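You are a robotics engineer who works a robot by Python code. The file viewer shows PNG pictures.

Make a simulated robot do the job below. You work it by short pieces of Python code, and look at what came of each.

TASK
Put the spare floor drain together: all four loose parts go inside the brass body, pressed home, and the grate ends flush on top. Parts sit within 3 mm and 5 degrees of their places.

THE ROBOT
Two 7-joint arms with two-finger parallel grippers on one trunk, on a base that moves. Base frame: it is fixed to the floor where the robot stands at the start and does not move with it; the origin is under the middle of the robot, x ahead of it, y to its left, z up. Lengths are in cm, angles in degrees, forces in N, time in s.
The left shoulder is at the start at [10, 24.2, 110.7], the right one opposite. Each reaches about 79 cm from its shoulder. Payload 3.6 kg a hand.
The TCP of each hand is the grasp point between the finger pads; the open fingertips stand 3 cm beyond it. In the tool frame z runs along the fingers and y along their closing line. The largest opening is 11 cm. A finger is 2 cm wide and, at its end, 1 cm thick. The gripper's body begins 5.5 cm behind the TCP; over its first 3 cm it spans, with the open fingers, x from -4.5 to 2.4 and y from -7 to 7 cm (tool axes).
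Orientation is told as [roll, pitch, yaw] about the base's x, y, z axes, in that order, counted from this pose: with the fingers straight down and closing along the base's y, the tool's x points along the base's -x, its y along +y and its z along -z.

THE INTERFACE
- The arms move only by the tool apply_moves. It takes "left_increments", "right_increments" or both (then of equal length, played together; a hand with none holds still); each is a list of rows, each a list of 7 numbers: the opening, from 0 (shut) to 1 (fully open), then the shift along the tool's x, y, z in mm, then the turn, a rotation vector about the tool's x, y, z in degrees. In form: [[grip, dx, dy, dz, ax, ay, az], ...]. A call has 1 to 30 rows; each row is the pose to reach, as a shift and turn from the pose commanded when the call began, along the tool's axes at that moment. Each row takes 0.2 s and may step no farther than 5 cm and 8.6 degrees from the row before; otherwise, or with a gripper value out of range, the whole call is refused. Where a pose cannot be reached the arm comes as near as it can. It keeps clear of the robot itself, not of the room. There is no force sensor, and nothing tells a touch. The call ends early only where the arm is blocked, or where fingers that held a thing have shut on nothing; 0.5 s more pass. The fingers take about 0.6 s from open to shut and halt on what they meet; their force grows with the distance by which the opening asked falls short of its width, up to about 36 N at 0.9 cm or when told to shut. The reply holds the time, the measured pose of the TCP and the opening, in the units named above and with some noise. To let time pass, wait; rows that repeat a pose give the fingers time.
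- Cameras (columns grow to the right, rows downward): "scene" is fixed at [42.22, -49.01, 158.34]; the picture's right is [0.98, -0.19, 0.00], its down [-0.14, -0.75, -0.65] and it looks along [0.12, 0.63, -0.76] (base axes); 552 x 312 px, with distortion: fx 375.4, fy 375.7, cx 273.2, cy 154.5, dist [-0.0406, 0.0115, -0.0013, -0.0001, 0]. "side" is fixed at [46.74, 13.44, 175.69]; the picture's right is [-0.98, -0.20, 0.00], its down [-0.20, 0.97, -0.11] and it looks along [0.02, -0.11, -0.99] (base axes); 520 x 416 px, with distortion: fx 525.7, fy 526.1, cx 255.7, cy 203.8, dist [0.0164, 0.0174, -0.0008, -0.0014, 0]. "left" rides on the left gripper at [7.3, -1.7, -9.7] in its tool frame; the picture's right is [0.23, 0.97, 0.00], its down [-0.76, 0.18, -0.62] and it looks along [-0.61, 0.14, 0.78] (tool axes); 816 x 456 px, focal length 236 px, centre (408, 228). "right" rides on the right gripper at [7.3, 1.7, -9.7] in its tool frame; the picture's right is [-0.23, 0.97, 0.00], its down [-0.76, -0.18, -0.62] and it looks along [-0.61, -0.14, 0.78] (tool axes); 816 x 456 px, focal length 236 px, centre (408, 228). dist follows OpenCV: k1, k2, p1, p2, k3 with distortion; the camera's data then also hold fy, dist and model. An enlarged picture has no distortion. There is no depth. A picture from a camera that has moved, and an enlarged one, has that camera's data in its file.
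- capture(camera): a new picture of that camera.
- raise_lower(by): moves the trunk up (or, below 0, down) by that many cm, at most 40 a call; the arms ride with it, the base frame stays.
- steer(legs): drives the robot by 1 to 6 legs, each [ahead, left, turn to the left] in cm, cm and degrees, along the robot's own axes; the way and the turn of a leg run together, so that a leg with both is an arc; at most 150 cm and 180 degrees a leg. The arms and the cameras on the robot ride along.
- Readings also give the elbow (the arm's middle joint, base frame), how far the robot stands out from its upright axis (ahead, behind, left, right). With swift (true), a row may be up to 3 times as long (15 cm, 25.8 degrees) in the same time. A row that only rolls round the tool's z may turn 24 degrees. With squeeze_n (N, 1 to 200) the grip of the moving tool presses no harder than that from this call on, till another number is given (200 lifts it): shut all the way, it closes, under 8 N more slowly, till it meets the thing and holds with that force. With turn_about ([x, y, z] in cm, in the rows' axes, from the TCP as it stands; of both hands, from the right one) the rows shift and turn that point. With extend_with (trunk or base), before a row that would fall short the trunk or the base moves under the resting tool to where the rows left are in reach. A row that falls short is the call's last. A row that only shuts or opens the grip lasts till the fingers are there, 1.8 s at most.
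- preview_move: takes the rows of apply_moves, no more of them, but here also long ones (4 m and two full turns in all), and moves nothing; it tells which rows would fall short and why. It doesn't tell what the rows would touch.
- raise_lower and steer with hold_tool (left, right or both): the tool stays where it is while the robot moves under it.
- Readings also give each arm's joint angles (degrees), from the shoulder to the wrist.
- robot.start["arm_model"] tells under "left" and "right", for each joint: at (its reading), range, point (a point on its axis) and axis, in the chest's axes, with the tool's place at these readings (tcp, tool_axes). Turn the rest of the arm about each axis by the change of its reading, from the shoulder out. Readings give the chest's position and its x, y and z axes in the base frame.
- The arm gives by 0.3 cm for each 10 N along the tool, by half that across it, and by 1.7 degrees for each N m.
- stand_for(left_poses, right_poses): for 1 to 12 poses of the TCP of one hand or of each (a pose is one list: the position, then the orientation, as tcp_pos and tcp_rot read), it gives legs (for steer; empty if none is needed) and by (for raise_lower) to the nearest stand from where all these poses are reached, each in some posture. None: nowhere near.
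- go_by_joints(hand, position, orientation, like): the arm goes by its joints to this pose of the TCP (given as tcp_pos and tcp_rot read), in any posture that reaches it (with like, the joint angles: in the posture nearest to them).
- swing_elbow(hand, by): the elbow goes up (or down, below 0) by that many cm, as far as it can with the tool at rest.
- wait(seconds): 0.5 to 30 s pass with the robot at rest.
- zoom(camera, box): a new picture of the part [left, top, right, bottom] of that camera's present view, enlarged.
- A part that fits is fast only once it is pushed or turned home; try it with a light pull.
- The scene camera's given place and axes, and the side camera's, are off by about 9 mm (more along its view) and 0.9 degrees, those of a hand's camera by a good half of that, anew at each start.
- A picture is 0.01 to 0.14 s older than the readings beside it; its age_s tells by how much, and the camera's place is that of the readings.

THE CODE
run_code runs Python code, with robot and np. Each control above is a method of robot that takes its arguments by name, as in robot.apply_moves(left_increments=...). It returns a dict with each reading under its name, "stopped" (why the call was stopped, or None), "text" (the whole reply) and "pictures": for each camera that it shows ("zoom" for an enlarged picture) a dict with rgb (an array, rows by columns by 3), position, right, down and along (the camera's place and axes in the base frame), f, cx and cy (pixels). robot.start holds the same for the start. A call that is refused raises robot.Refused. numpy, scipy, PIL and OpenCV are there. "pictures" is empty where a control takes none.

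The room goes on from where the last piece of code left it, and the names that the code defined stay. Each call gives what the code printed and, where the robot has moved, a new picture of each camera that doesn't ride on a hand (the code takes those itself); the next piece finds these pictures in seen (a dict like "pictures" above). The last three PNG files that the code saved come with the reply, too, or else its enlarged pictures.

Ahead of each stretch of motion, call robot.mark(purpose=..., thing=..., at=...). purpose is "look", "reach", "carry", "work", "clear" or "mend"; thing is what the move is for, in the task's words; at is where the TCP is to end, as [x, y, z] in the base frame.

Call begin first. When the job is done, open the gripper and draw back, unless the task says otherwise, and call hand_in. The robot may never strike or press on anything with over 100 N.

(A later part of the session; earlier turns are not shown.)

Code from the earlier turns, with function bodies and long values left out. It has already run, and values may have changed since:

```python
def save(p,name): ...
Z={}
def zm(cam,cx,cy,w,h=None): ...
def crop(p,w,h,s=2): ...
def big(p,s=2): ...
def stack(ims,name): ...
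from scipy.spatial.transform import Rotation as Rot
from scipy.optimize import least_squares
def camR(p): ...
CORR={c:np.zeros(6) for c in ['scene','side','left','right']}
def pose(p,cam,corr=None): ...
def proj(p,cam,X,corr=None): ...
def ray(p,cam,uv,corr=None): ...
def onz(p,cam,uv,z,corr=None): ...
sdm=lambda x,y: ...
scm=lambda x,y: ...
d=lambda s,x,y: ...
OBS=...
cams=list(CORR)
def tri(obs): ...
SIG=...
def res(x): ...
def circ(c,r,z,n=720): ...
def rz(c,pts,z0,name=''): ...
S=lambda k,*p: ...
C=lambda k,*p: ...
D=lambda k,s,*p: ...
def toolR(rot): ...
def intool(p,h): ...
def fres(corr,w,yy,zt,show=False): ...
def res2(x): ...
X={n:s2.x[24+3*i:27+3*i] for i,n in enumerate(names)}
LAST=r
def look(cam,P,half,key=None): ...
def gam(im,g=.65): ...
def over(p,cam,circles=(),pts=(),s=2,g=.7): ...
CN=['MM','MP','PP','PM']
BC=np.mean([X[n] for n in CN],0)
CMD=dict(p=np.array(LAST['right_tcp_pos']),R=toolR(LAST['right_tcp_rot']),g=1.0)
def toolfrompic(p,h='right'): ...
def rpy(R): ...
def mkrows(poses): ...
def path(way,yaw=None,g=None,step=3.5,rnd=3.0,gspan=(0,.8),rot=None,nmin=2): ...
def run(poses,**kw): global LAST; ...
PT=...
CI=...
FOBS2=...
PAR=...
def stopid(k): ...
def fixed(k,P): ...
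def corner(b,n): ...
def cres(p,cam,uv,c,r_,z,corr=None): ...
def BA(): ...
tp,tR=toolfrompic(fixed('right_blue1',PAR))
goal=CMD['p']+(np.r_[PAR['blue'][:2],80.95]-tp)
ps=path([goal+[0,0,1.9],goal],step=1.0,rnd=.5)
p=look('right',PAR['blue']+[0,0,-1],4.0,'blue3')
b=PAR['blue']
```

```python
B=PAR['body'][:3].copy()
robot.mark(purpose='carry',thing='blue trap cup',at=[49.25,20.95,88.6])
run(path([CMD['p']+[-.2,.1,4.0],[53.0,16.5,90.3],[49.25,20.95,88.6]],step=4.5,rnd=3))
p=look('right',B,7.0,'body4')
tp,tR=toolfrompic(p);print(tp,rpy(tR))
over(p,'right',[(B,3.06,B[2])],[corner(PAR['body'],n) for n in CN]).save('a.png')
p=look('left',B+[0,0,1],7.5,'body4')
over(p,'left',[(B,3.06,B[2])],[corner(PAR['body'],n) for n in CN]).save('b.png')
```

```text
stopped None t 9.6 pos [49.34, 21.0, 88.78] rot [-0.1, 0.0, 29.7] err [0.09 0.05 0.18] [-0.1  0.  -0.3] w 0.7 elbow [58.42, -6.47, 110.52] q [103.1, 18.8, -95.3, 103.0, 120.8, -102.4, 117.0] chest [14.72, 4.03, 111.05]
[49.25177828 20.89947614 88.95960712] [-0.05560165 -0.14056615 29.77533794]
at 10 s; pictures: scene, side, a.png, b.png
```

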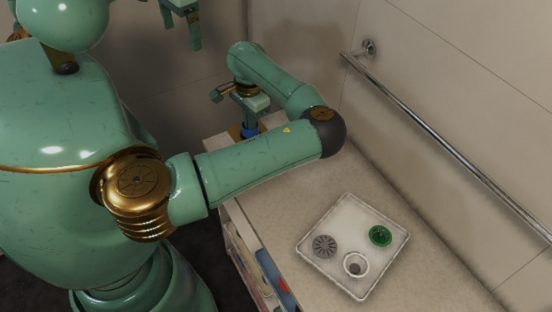

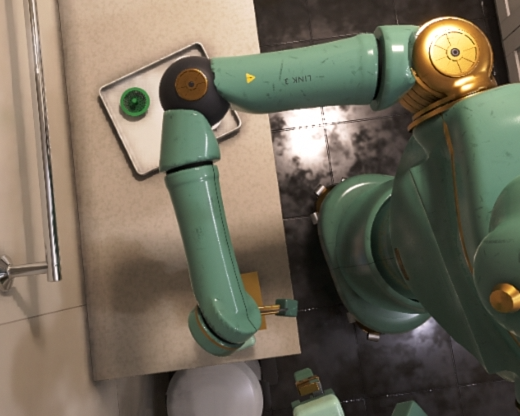

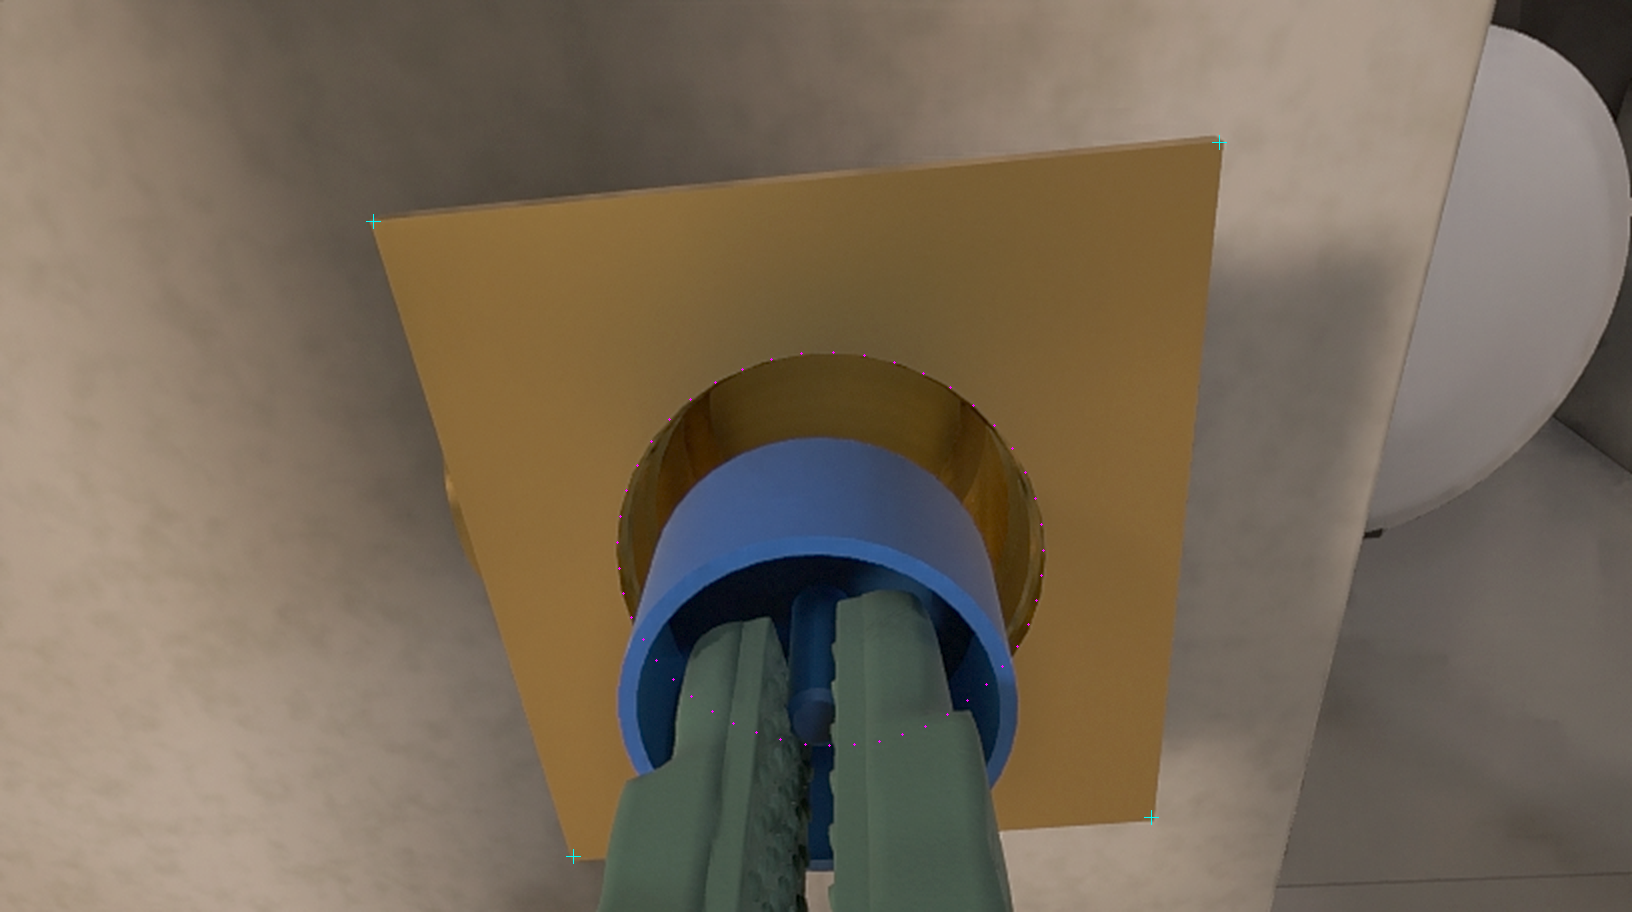

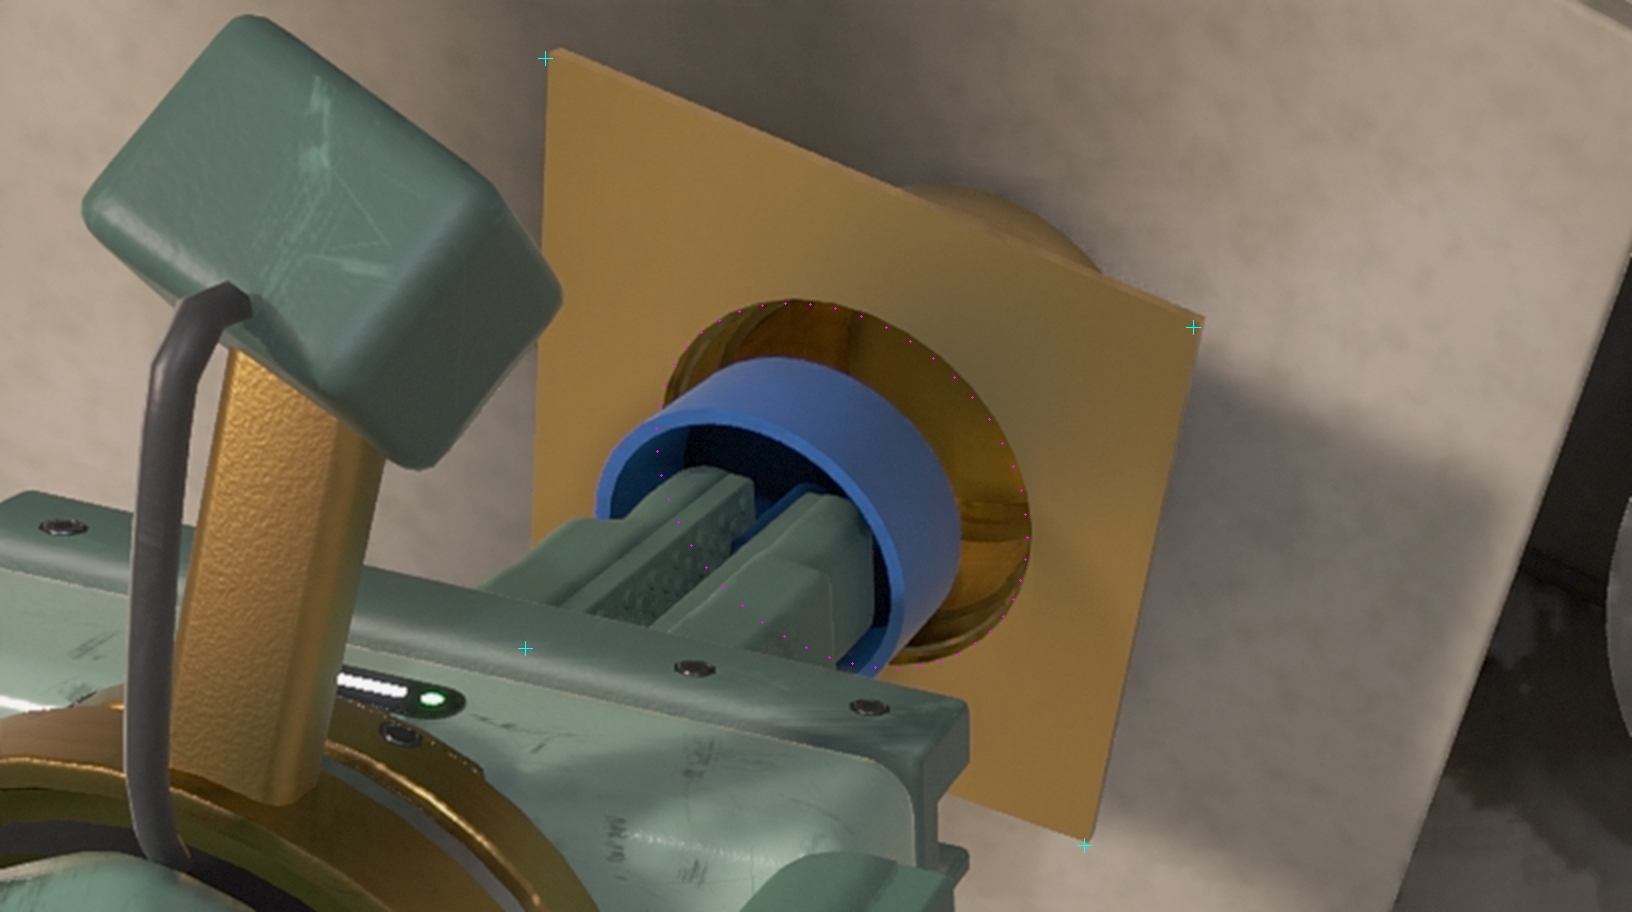

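```python
PT+=[('MM','right_body4',d(2,371,223)),('MP','right_body4',d(2,1223,142)),('PP','right_body4',d(2,1154,821)),('PM','right_body4',d(2,574,860))]
CI+=[('body','bore',D('right_body4',2,(617,545),(1046,555),(830,353)))]
BA()
def fitc(views,r_,x0):
    s=least_squares(lambda x:np.concatenate([cres(p,cam,np.array(uv)/sc,x,r_,x[2]) for p,cam,sc,uv in views]),x0);return s.x,np.sqrt(np.mean(s.fun**2))
pf=fixed('right_body4',PAR);tp,tR=toolfrompic(pf);print('tcp',tp,rpy(tR))
cup,e=fitc([(pf,'right',2,[(618,705),(1019,710),(820,537),(820,872)])],2.32,[49,21,87]);print(cup,e,tR.T@(cup-tp))
print(fitc([(intool(Z['right_blue3'],'right'),'right',2,[(478,580),(1143,585),(812,306),(815,866)])],2.32,[0,0,1.6]))
B=PAR['body'][:3].copy();BC=B
for k in ['left_body','right_body','left_body1','right_body1','right_white2','right_tray','left_tray','right_green2']:Z[k+'F']=fixed(k,PAR)
rz(BC,[D('left_bodyF',2,(800,669),(950,612),(660,603)),D('right_bodyF',2,(1421,335),(1250,556),(980,675)),D('scene_body',3,(822,240)),D('right_body1F',2,(972,440))],83,'step1 top')
rz(BC,[D('left_bodyF',2,(800,659),(944,604),(668,598)),D('right_bodyF',2,(1406,335),(1246,547),(980,667)),D('scene_body',3,(822,251)),D('right_body1F',2,(963,440))],83,'step1 bot')
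rz(BC,[D('left_bodyF',2,(795,617),(930,570),(990,450)),D('right_bodyF',2,(1288,320),(1140,516),(930,622)),D('scene_body',3,(822,307)),D('right_body1F',2,(914,410))],82,'step2 top')
rz(BC,[D('left_bodyF',2,(795,607),(925,560),(978,450)),D('right_bodyF',2,(1273,320),(1136,508),(930,615)),D('scene_body',3,(822,318)),D('right_body1F',2,(902,410))],82,'step2 bot')
rz(BC,[D('left_bodyF',2,(770,495),(943,360),(640,437)),D('side_body',3,(543,620),(1077,620),(810,891),(810,361)),D('scene_body',3,(822,478))],78,'step3')
rz(BC,[D('left_bodyF',2,(765,446),(908,335),(660,405)),D('side_body',3,(586,610),(1046,610),(815,845),(815,379))],77,'floor')
w=PAR['white']
rz(w,[S('white',(229,926),(433,926),(331,828),(331,1025)),C('white',(173,965),(379,985),(262,877),(290,1076)),D('right_white2F',2,(1070,458),(750,275),(625,75))],79,'white throat')
rz(w,[D('right_white2F',2,(1000,696),(680,580),(350,320),(165,90)),C('white',(270,750))],80,'white cone top')
rz(w,[D('right_trayF',2,(456,1541-912),(385,1570-912),(520,1560-912)),D('left_trayF',2,(490,393),(560,420),(592,480)),D('right_white2F',2,(1466,340),(1390,125))],77,'white bottom out')
rz(w,[D('right_white2F',2,(1273,520),(1235,325),(1160,155),(1215,712))],80,'flange lower edge')
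rz(w,[D('right_white2F',2,(1289,500),(1259,325),(1180,155),(1088,0))],80,'skirt lower edge')
```

```text
cost 49.153683036648594 304 103
body [49.19 20.94 83.19 21.04  4.99] [0.04 0.04 0.08 0.07 0.01]
blue [71.   -4.84 79.37] [0.06 0.04 0.08]
green [ 75.69 -12.44  78.39] [0.07 0.05 0.09]
grate [ 61.78 -12.51  77.52] [0.06 0.04 0.09]
white [ 66.72 -19.57] [0.06 0.05]
brim [ 2.32 79.36] [0.01 0.08]
bin [ 2.11 79.37] [0.01 0.08]
bbase [ 2.32 76.59] [0.03 0.13]
grim [ 2.82 77.73] [0.01 0.09]
gin [ 2.21 77.73] [0.01 0.09]
wrim [ 2.87 80.5 ] [0.01 0.08]
win [ 2.44 80.5 ] [0.01 0.08]
qtop [ 3.   77.55] [0.01 0.09]
bore [ 3.06 83.18] [0.01 0.08]
fing [0.95 0.06 2.99] [0.01 0.01 0.05]
cam_scene [-0.27 -0.03 -1.06 -0.33  0.23 -0.47] [0.2  0.27 0.13 0.15 0.12 0.09]
cam_side [-0.08  0.34 -0.08  0.35  0.03  0.14] [0.26 0.24 0.13 0.14 0.16 0.08]
cam_left [ 0.52 -0.87 -0.56 -0.38 -0.13  0.01] [0.02 0.04 0.05 0.09 0.08 0.06]
cam_right [ 0.38 -0.21  0.18 -0.35  0.26  0.54] [0.02 0.04 0.05 0.08 0.07 0.06]
n_left[31.96, 10.65, 121.22] [ 0.   -0.03  0.05  0.03 -0.01 -0.05] [0.04 0.04 0.05 0.07 0.08 0.07]
n_right[28.66, -18.22, 110.62] [ 0.07  0.02 -0.   -0.06 -0.08  0.04] [0.05 0.04 0.05 0.06 0.08 0.06]
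n_left[29.78, 25.52, 121.36] [ 0.03 -0.01  0.06 -0.02 -0.06  0.03] [0.05 0.05 0.05 0.08 0.08 0.08]
n_right[41.79, -1.01, 110.49] [-0.06  0.08  0.01  0.05  0.07 -0.06] [0.04 0.04 0.05 0.08 0.09 0.08]
n_right[63.62, -7.07, 93.36] [-0.07 -0.06 -0.07 -0.02  0.01  0.06] [0.05 0.04 0.05 0.08 0.08 0.07]
n_left[29.78, 25.5, 121.35] [ 0.02  0.    0.01  0.   -0.05  0.09] [0.06 0.05 0.06 0.08 0.08 0.07]
n_right[42.04, 18.75, 98.64] [ 0.01 -0.01 -0.06 -0.01 -0.01 -0.02] [0.04 0.03 0.04 0.09 0.09 0.08]
tcp [49.26082906 20.88827876 88.89829883] [-0.0672133  -0.14252392 29.75838038]
[49.14627062 20.81626626 87.14374631] 0.2546335144447288 [ 0.13955817 -0.00359775  1.75421622]
(array([ 0.13452504, -0.00773094,  1.78385832]), np.float64(0.002380341243921977))
step1 top r 2.98 z 82.83 rms 0.057
step1 bot r 2.86 z 82.75 rms 0.055
step2 top r 2.93 z 81.39 rms 0.040
step2 bot r 2.76 z 81.37 rms 0.043
step3 r 2.69 z 77.68 rms 0.048
floor r 2.35 z 76.55 rms 0.030
white throat r 1.29 z 78.60 rms 0.009
white cone top r 2.44 z 79.82 rms 0.013
white bottom out r 1.48 z 76.40 rms 0.019
flange lower edge r 2.86 z 80.18 rms 0.004
skirt lower edge r 2.70 z 79.83 rms 0.010
at 10 s; pictures: none, as the robot has not moved
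```

```python
goal=CMD['p']+[0.04,0.12,-7.9]
robot.mark(purpose='carry',thing='blue trap cup',at=goal.round(2).tolist())
run(path([goal+[0,0,6.8],goal],step=1.4,rnd=.5))
def bodyview(key,extra=(),half=7.0):
    p=look('right',B,half,key);tp,tR=toolfrompic(p);print('pic tcp',tp.round(2),rpy(tR).round(2))
    over(p,'right',[(B,3.06,B[2])]+list(extra),[corner(PAR['body'],n) for n in CN]).save('a.png')
    p=look('left',B,7.5,key)
    over(p,'left',[(B,3.06,B[2])]+list(extra),[corner(PAR['body'],n) for n in CN]).save('b.png')
bodyview('body5',[(B,2.32,79.5)])
```

```text
stopped None t 11.6 pos [49.29, 21.05, 81.17] rot [0.2, 0.0, 29.8] err [ 0.   -0.02  0.47] [ 0.2  0.  -0.2] w 0.7 elbow [57.87, -6.22, 105.21] q [93.5, 17.7, -98.2, 99.1, 108.6, -96.5, 113.0] chest [14.66, 4.11, 111.04]
pic tcp [49.28 21.04 81.28] [ 0.25 -0.07 29.9 ]
at 12 s; pictures: scene, side, a.png, b.png
```

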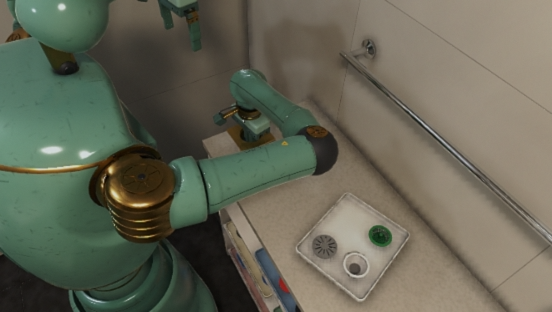

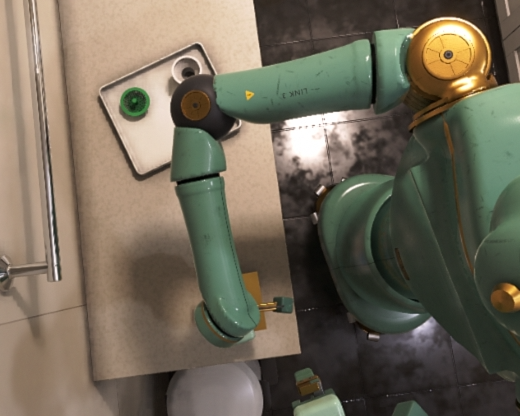

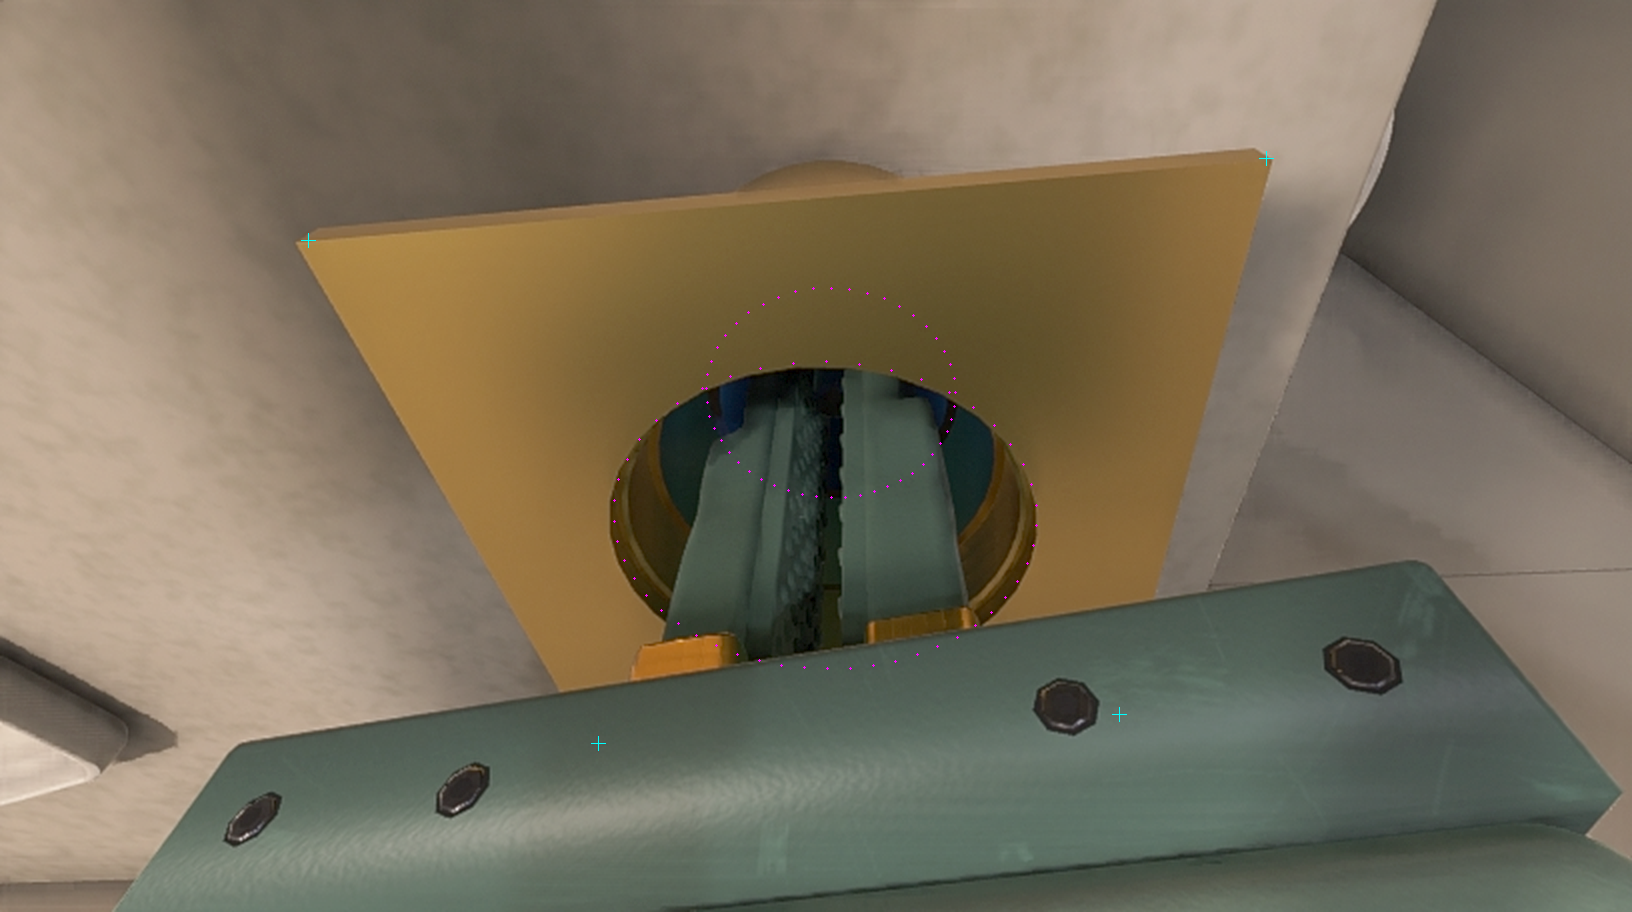

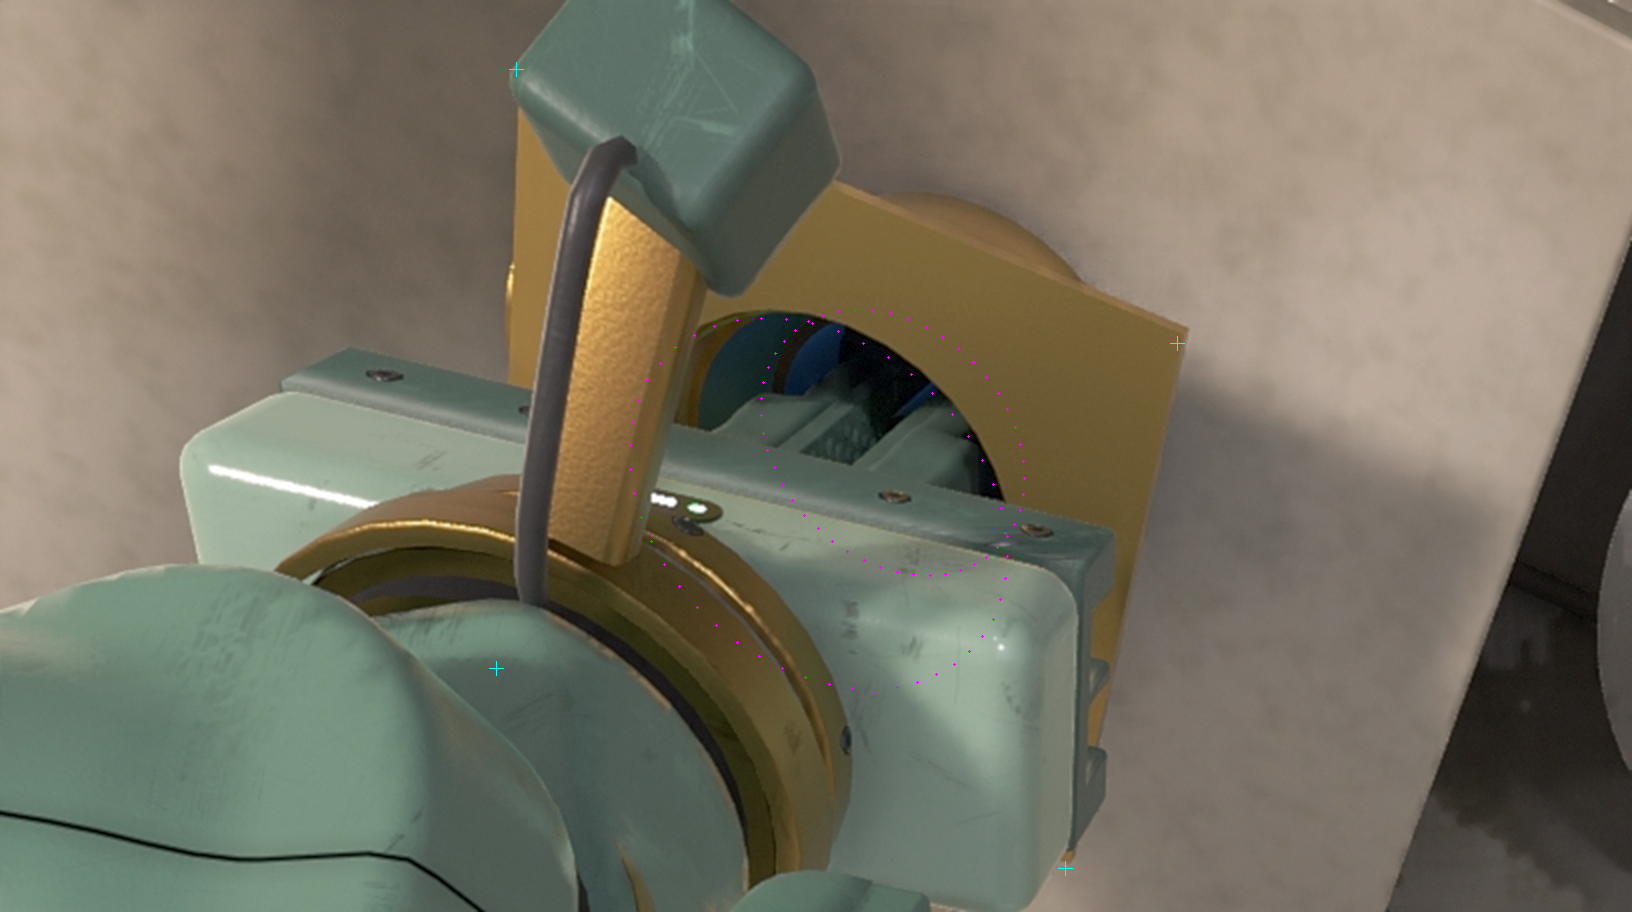

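```python
p=look('right',B+[0,0,-2],3.5,'in5');over(p,'right',[(B,2.32,79.4),(B,2.11,79.4),(B,3.06,B[2])],g=.45).save('a.png')
p=look('left',B+[0,0,-1],3.5,'in5');over(p,'left',[(B,2.32,79.4),(B,2.11,79.4),(B,3.06,B[2])],g=.45).save('b.png')
```

```text
at 12 s; pictures: a.png, b.png
```

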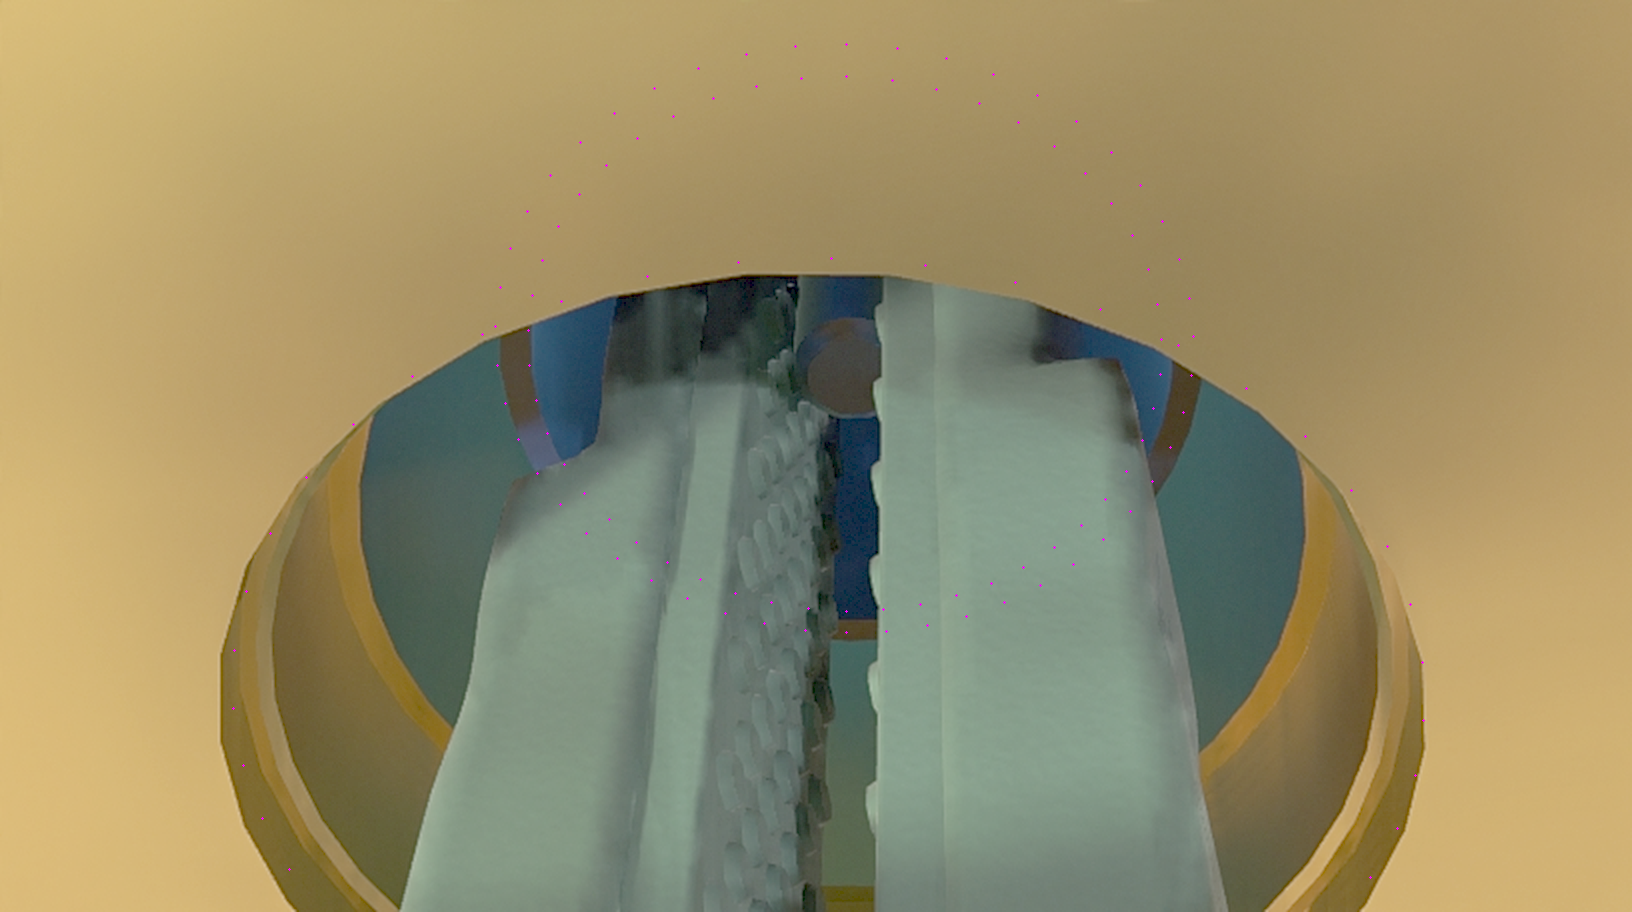

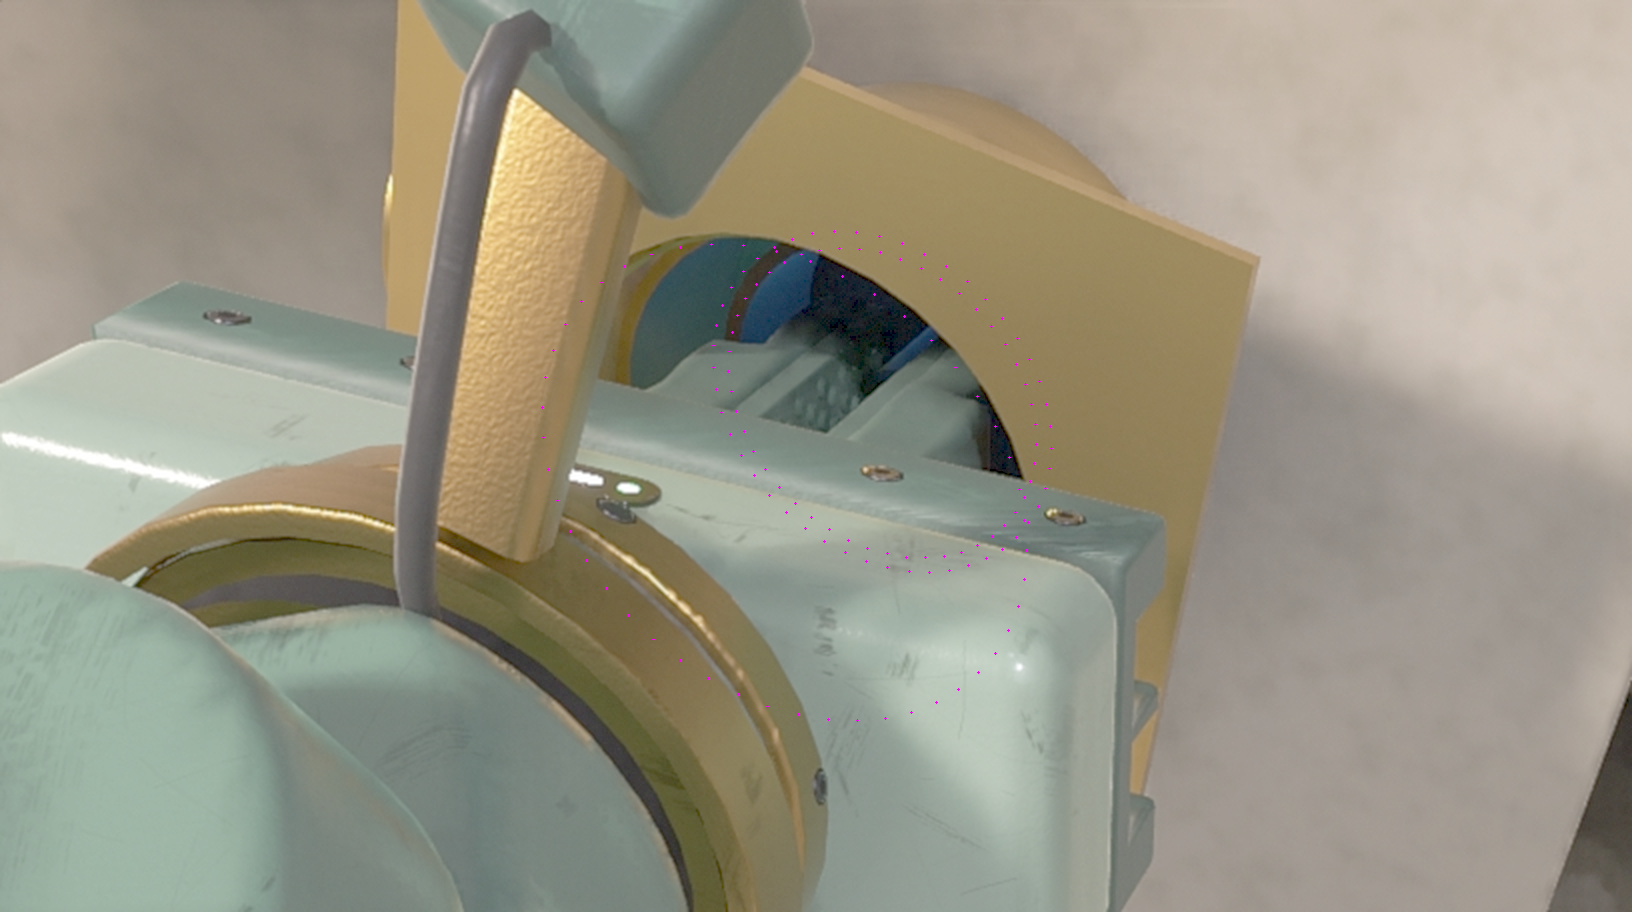

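```python
robot.mark(purpose='clear',thing='blue trap cup',at=[49.3,21.1,81.1])
run([(CMD['p']+[0,0,.3],CMD['R'],1.35/11)])
W=np.r_[PAR['white'],PAR['wrim'][1]]
robot.mark(purpose='reach',thing='white funnel',at=[66.75,-19.57,83.7])
ps=path([[49.29,21.07,89.0],[65.5,-17.0,87.0],[66.75,-19.57,83.7]],g=7.2/11,gspan=(.33,.7),step=4.6,rnd=2.3)
print([(p.round(1).tolist(),round(g*11,1)) for p,R,g in ps[:9]])
if LAST['right_grip_width']>1.0:
    run(ps)
    p=look('right',W,5.0,'white6');tp,tR=toolfrompic(p);print(tp,rpy(tR))
    over(p,'right',[(W,2.87,W[2]),(W,2.44,W[2])]).save('a.png')
    p=look('side',B,6,'body6');over(p,'side',[(B,2.32,79.4),(B,3.06,B[2])],s=3).save('b.png')
```

```text
stopped None t 12.4 pos [49.37, 21.03, 81.14] rot [0.2, 0.0, 29.7] err [ 0.08 -0.04  0.14] [ 0.2  0.  -0.3] w 1.36 elbow [57.77, -6.36, 105.37] q [93.6, 17.8, -98.1, 99.3, 108.6, -96.6, 113.0] chest [14.73, 4.1, 111.1]
[([49.3, 21.1, 81.5], np.float64(1.4)), ([49.3, 21.1, 82.8], np.float64(1.4)), ([49.3, 21.1, 84.9], np.float64(1.4)), ([49.3, 21.0, 87.6], np.float64(1.4)), ([50.4, 18.5, 88.9], np.float64(1.4)), ([51.9, 15.0, 88.7], np.float64(1.4)), ([53.4, 11.3, 88.5], np.float64(2.3)), ([55.1, 7.4, 88.3], np.float64(3.2)), ([56.8, 3.4, 88.1], np.float64(4.0))]
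stopped None t 16.5 pos [66.55, -19.55, 83.71] rot [0.2, 0.1, 30.0] err [-0.2   0.02  0.01] [0.2 0.1 0. ] w 7.16 elbow [47.58, -40.32, 109.85] q [89.2, 88.1, -91.1, 110.7, 111.4, -91.1, 51.0] chest [14.71, 4.06, 111.14]
[ 66.6234728  -19.60891019  83.76063788] [ 0.19755925  0.10632717 30.05713623]
at 16 s; pictures: scene, side, a.png, b.png
```

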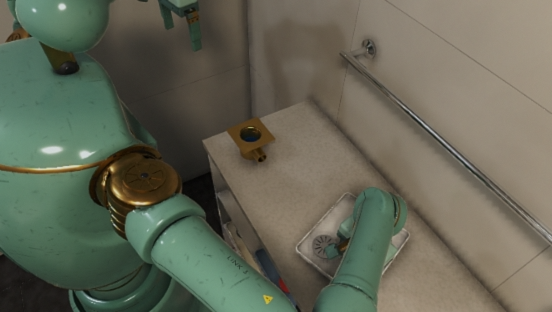

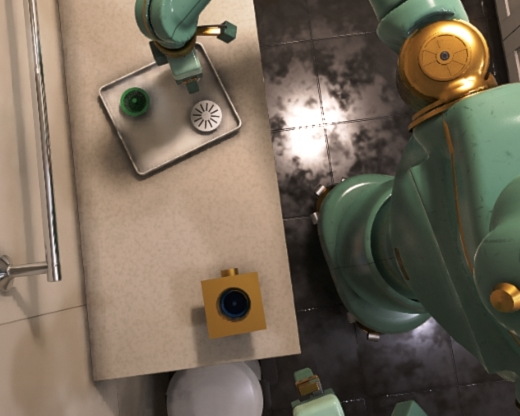

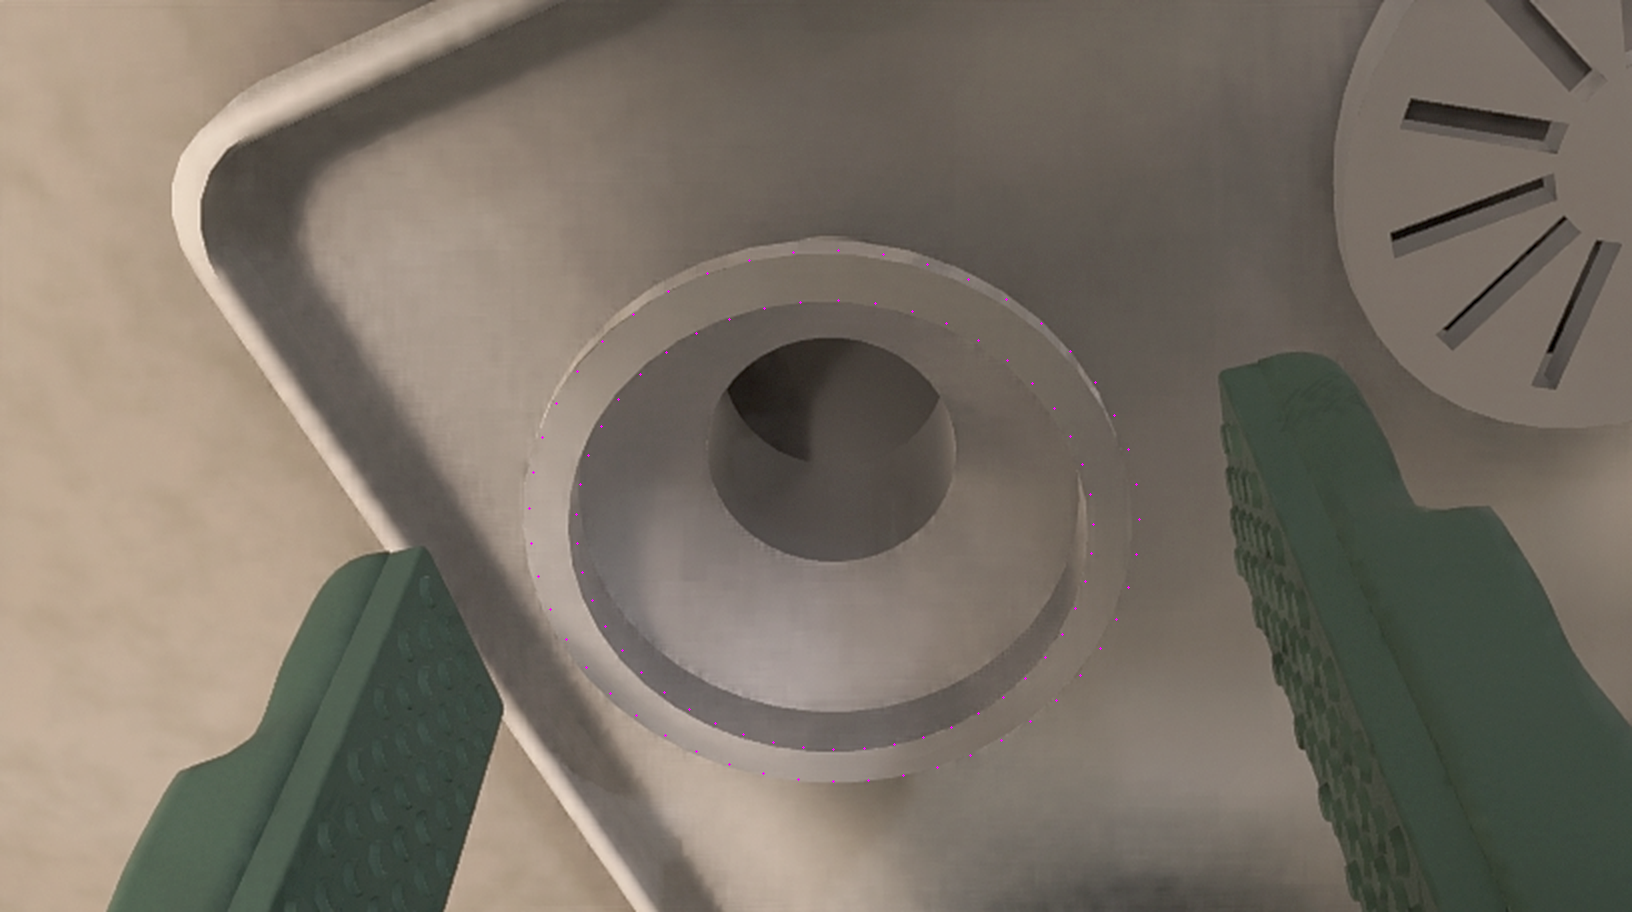

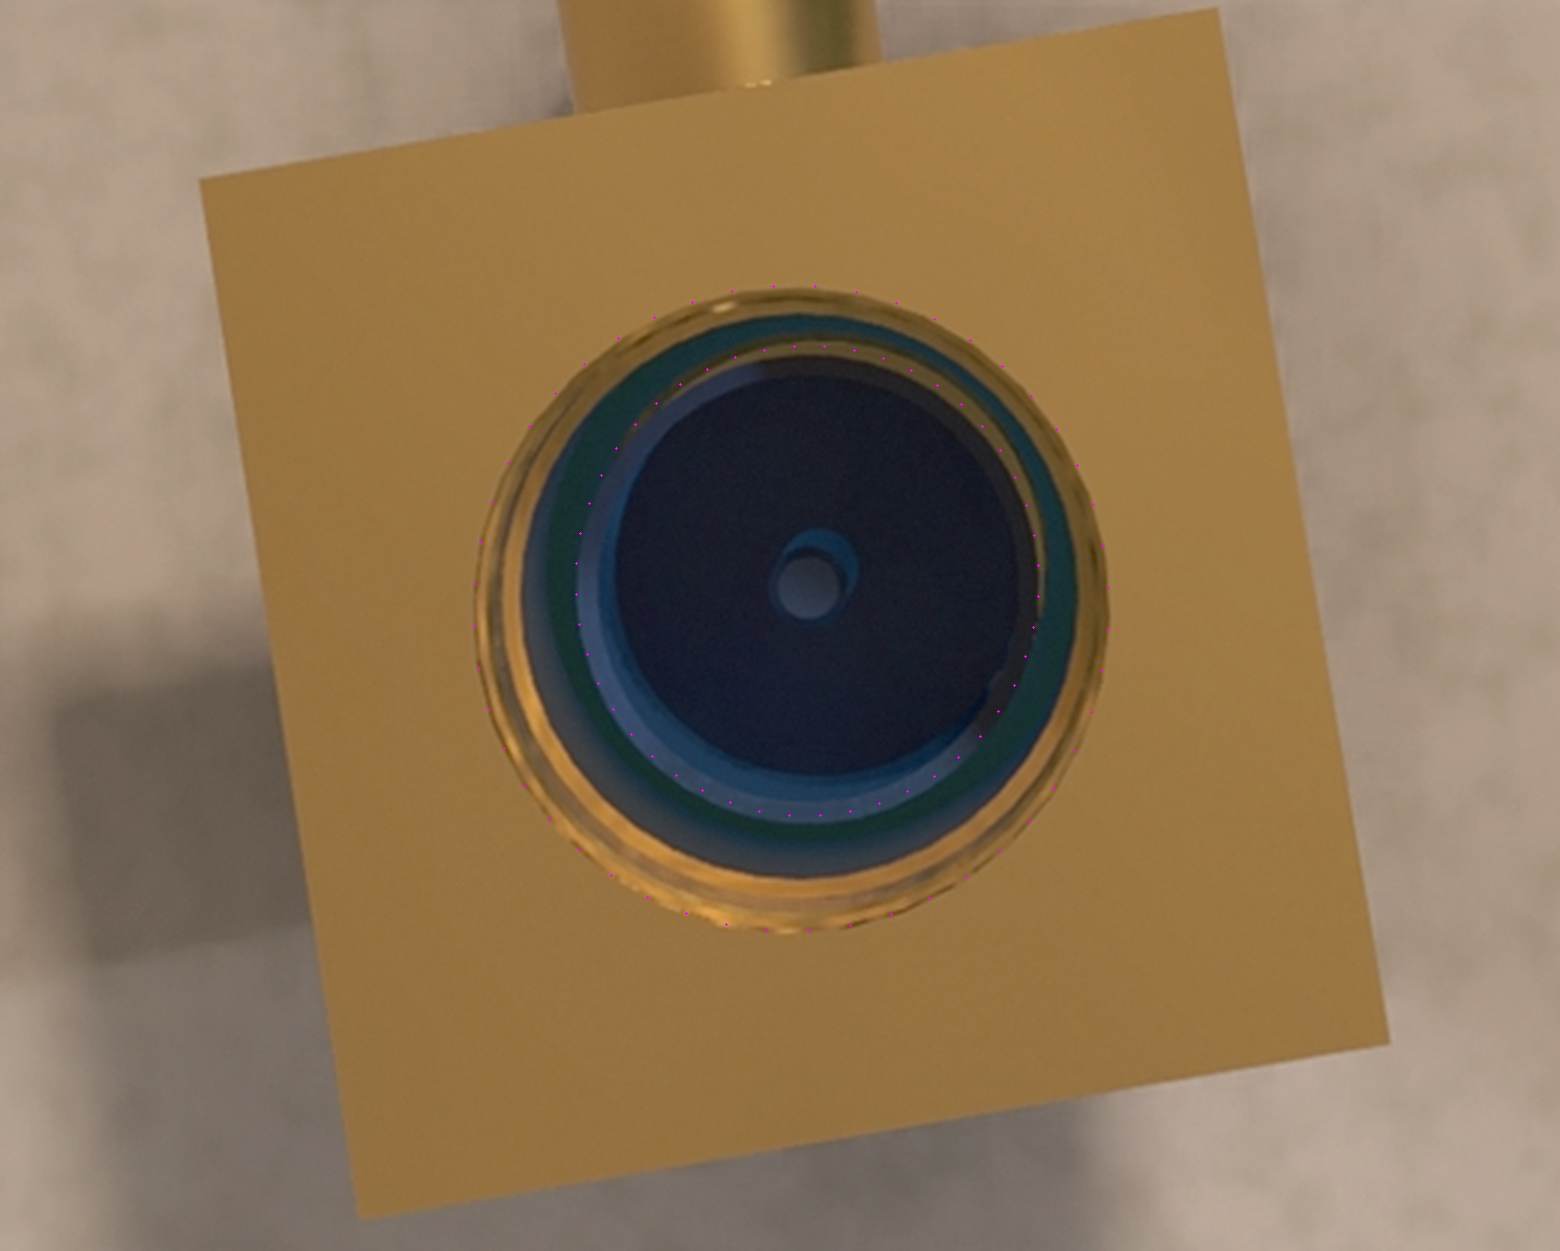

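```python
CI+=[('white','wrim',D('right_white6',2,(523,515),(1133,520),(828,252),(830,783))),('white','win',D('right_white6',2,(568,518),(1088,520),(828,302),(830,752)))]
FOBS2+=[('right_white6',7.16,-1,'tip',[(432,558),(499,697)]),('right_white6',7.16,-1,'front',[(415,570),(272,900)]),('right_white6',7.16,1,'front',[(1228,392),(1436,900)])]
import io,contextlib
def BAq():
    with contextlib.redirect_stdout(io.StringIO()) as f:BA()
    print('\n'.join(l for l in f.getvalue().split('\n') if not l.startswith('n_')))
BAq()
pf=fixed('right_white6',PAR);tp,tR=toolfrompic(pf);W=np.r_[PAR['white'],PAR['wrim'][1]];print(tp,rpy(tR),tR.T@(W-tp))
print(fitc([(intool(Z['right_white6'],'right'),'right',2,[(523,515),(1133,520),(828,252),(830,783)])],2.87,[0,0,3]))
```

```text
cost 53.10529719347995 324 109
body [49.2  20.94 83.19 21.04  4.99] [0.04 0.04 0.08 0.07 0.01]
blue [71.01 -4.86 79.38] [0.05 0.03 0.08]
green [ 75.71 -12.46  78.41] [0.06 0.04 0.08]
grate [ 61.79 -12.52  77.53] [0.05 0.03 0.08]
white [ 66.73 -19.59] [0.05 0.04]
brim [ 2.32 79.38] [0.01 0.08]
bin [ 2.11 79.39] [0.01 0.08]
bbase [ 2.32 76.6 ] [0.03 0.12]
grim [ 2.82 77.75] [0.01 0.08]
gin [ 2.21 77.74] [0.01 0.08]
wrim [ 2.87 80.52] [0.01 0.07]
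win [ 2.45 80.52] [0.01 0.07]
qtop [ 3.   77.56] [0.01 0.08]
bore [ 3.06 83.19] [0.01 0.08]
fing [0.96 0.07 2.99] [0.01 0.01 0.05]
cam_scene [-0.28 -0.04 -1.1  -0.34  0.24 -0.48] [0.2  0.27 0.12 0.15 0.12 0.08]
cam_side [-0.07  0.36 -0.13  0.37  0.02  0.14] [0.26 0.23 0.12 0.14 0.16 0.07]
cam_left [ 0.52 -0.88 -0.57 -0.39 -0.13  0.01] [0.02 0.04 0.05 0.08 0.07 0.06]
cam_right [ 0.39 -0.2   0.17 -0.36  0.26  0.53] [0.02 0.04 0.05 0.07 0.07 0.06]

[ 66.61512231 -19.57286324  83.73900401] [ 0.20231604  0.09841743 30.05734048] [-0.09830543 -0.08120867  3.21685176]
(array([-0.09525533, -0.08083174,  3.21728446]), np.float64(0.11040284355880935))
at 16 s; pictures: none, as the robot has not moved
```

```python
goal=CMD['p']+(W+[0,0,2.53]-tp)
robot.mark(purpose='reach',thing='white funnel',at=goal.round(2).tolist())
ps=path([goal],g=6.5/11,nmin=3,gspan=(0,1))
ps.append((ps[-1][0],ps[-1][1],0.0))
run(ps,squeeze_n=14)
p=look('right',W,5.0,'white7');tp,tR=toolfrompic(p);print(tp,rpy(tR))
over(intool(p,'right'),'right',[([0,0],2.87,2.53),([0,0],2.44,2.53),([0,0],1.29,2.53+1.9)]).save('a.png')
p=look('left',W,5.0,'white7');gam(big(p)).save('b.png')
```

```text
stopped None t 18.3 pos [66.76, -19.6, 83.15] rot [0.0, -0.1, 29.9] err [-0.11 -0.02  0.14] [ 0.  -0.1 -0.1] w 5.58 elbow [48.03, -40.3, 109.65] q [88.6, 87.7, -91.3, 110.0, 110.5, -90.0, 50.3] chest [14.69, 4.06, 111.15]
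[ 66.74945059 -19.56018564  83.24204288] [-0.03321464 -0.08661866 30.10638878]
at 18 s; pictures: scene, side, a.png, b.png
```

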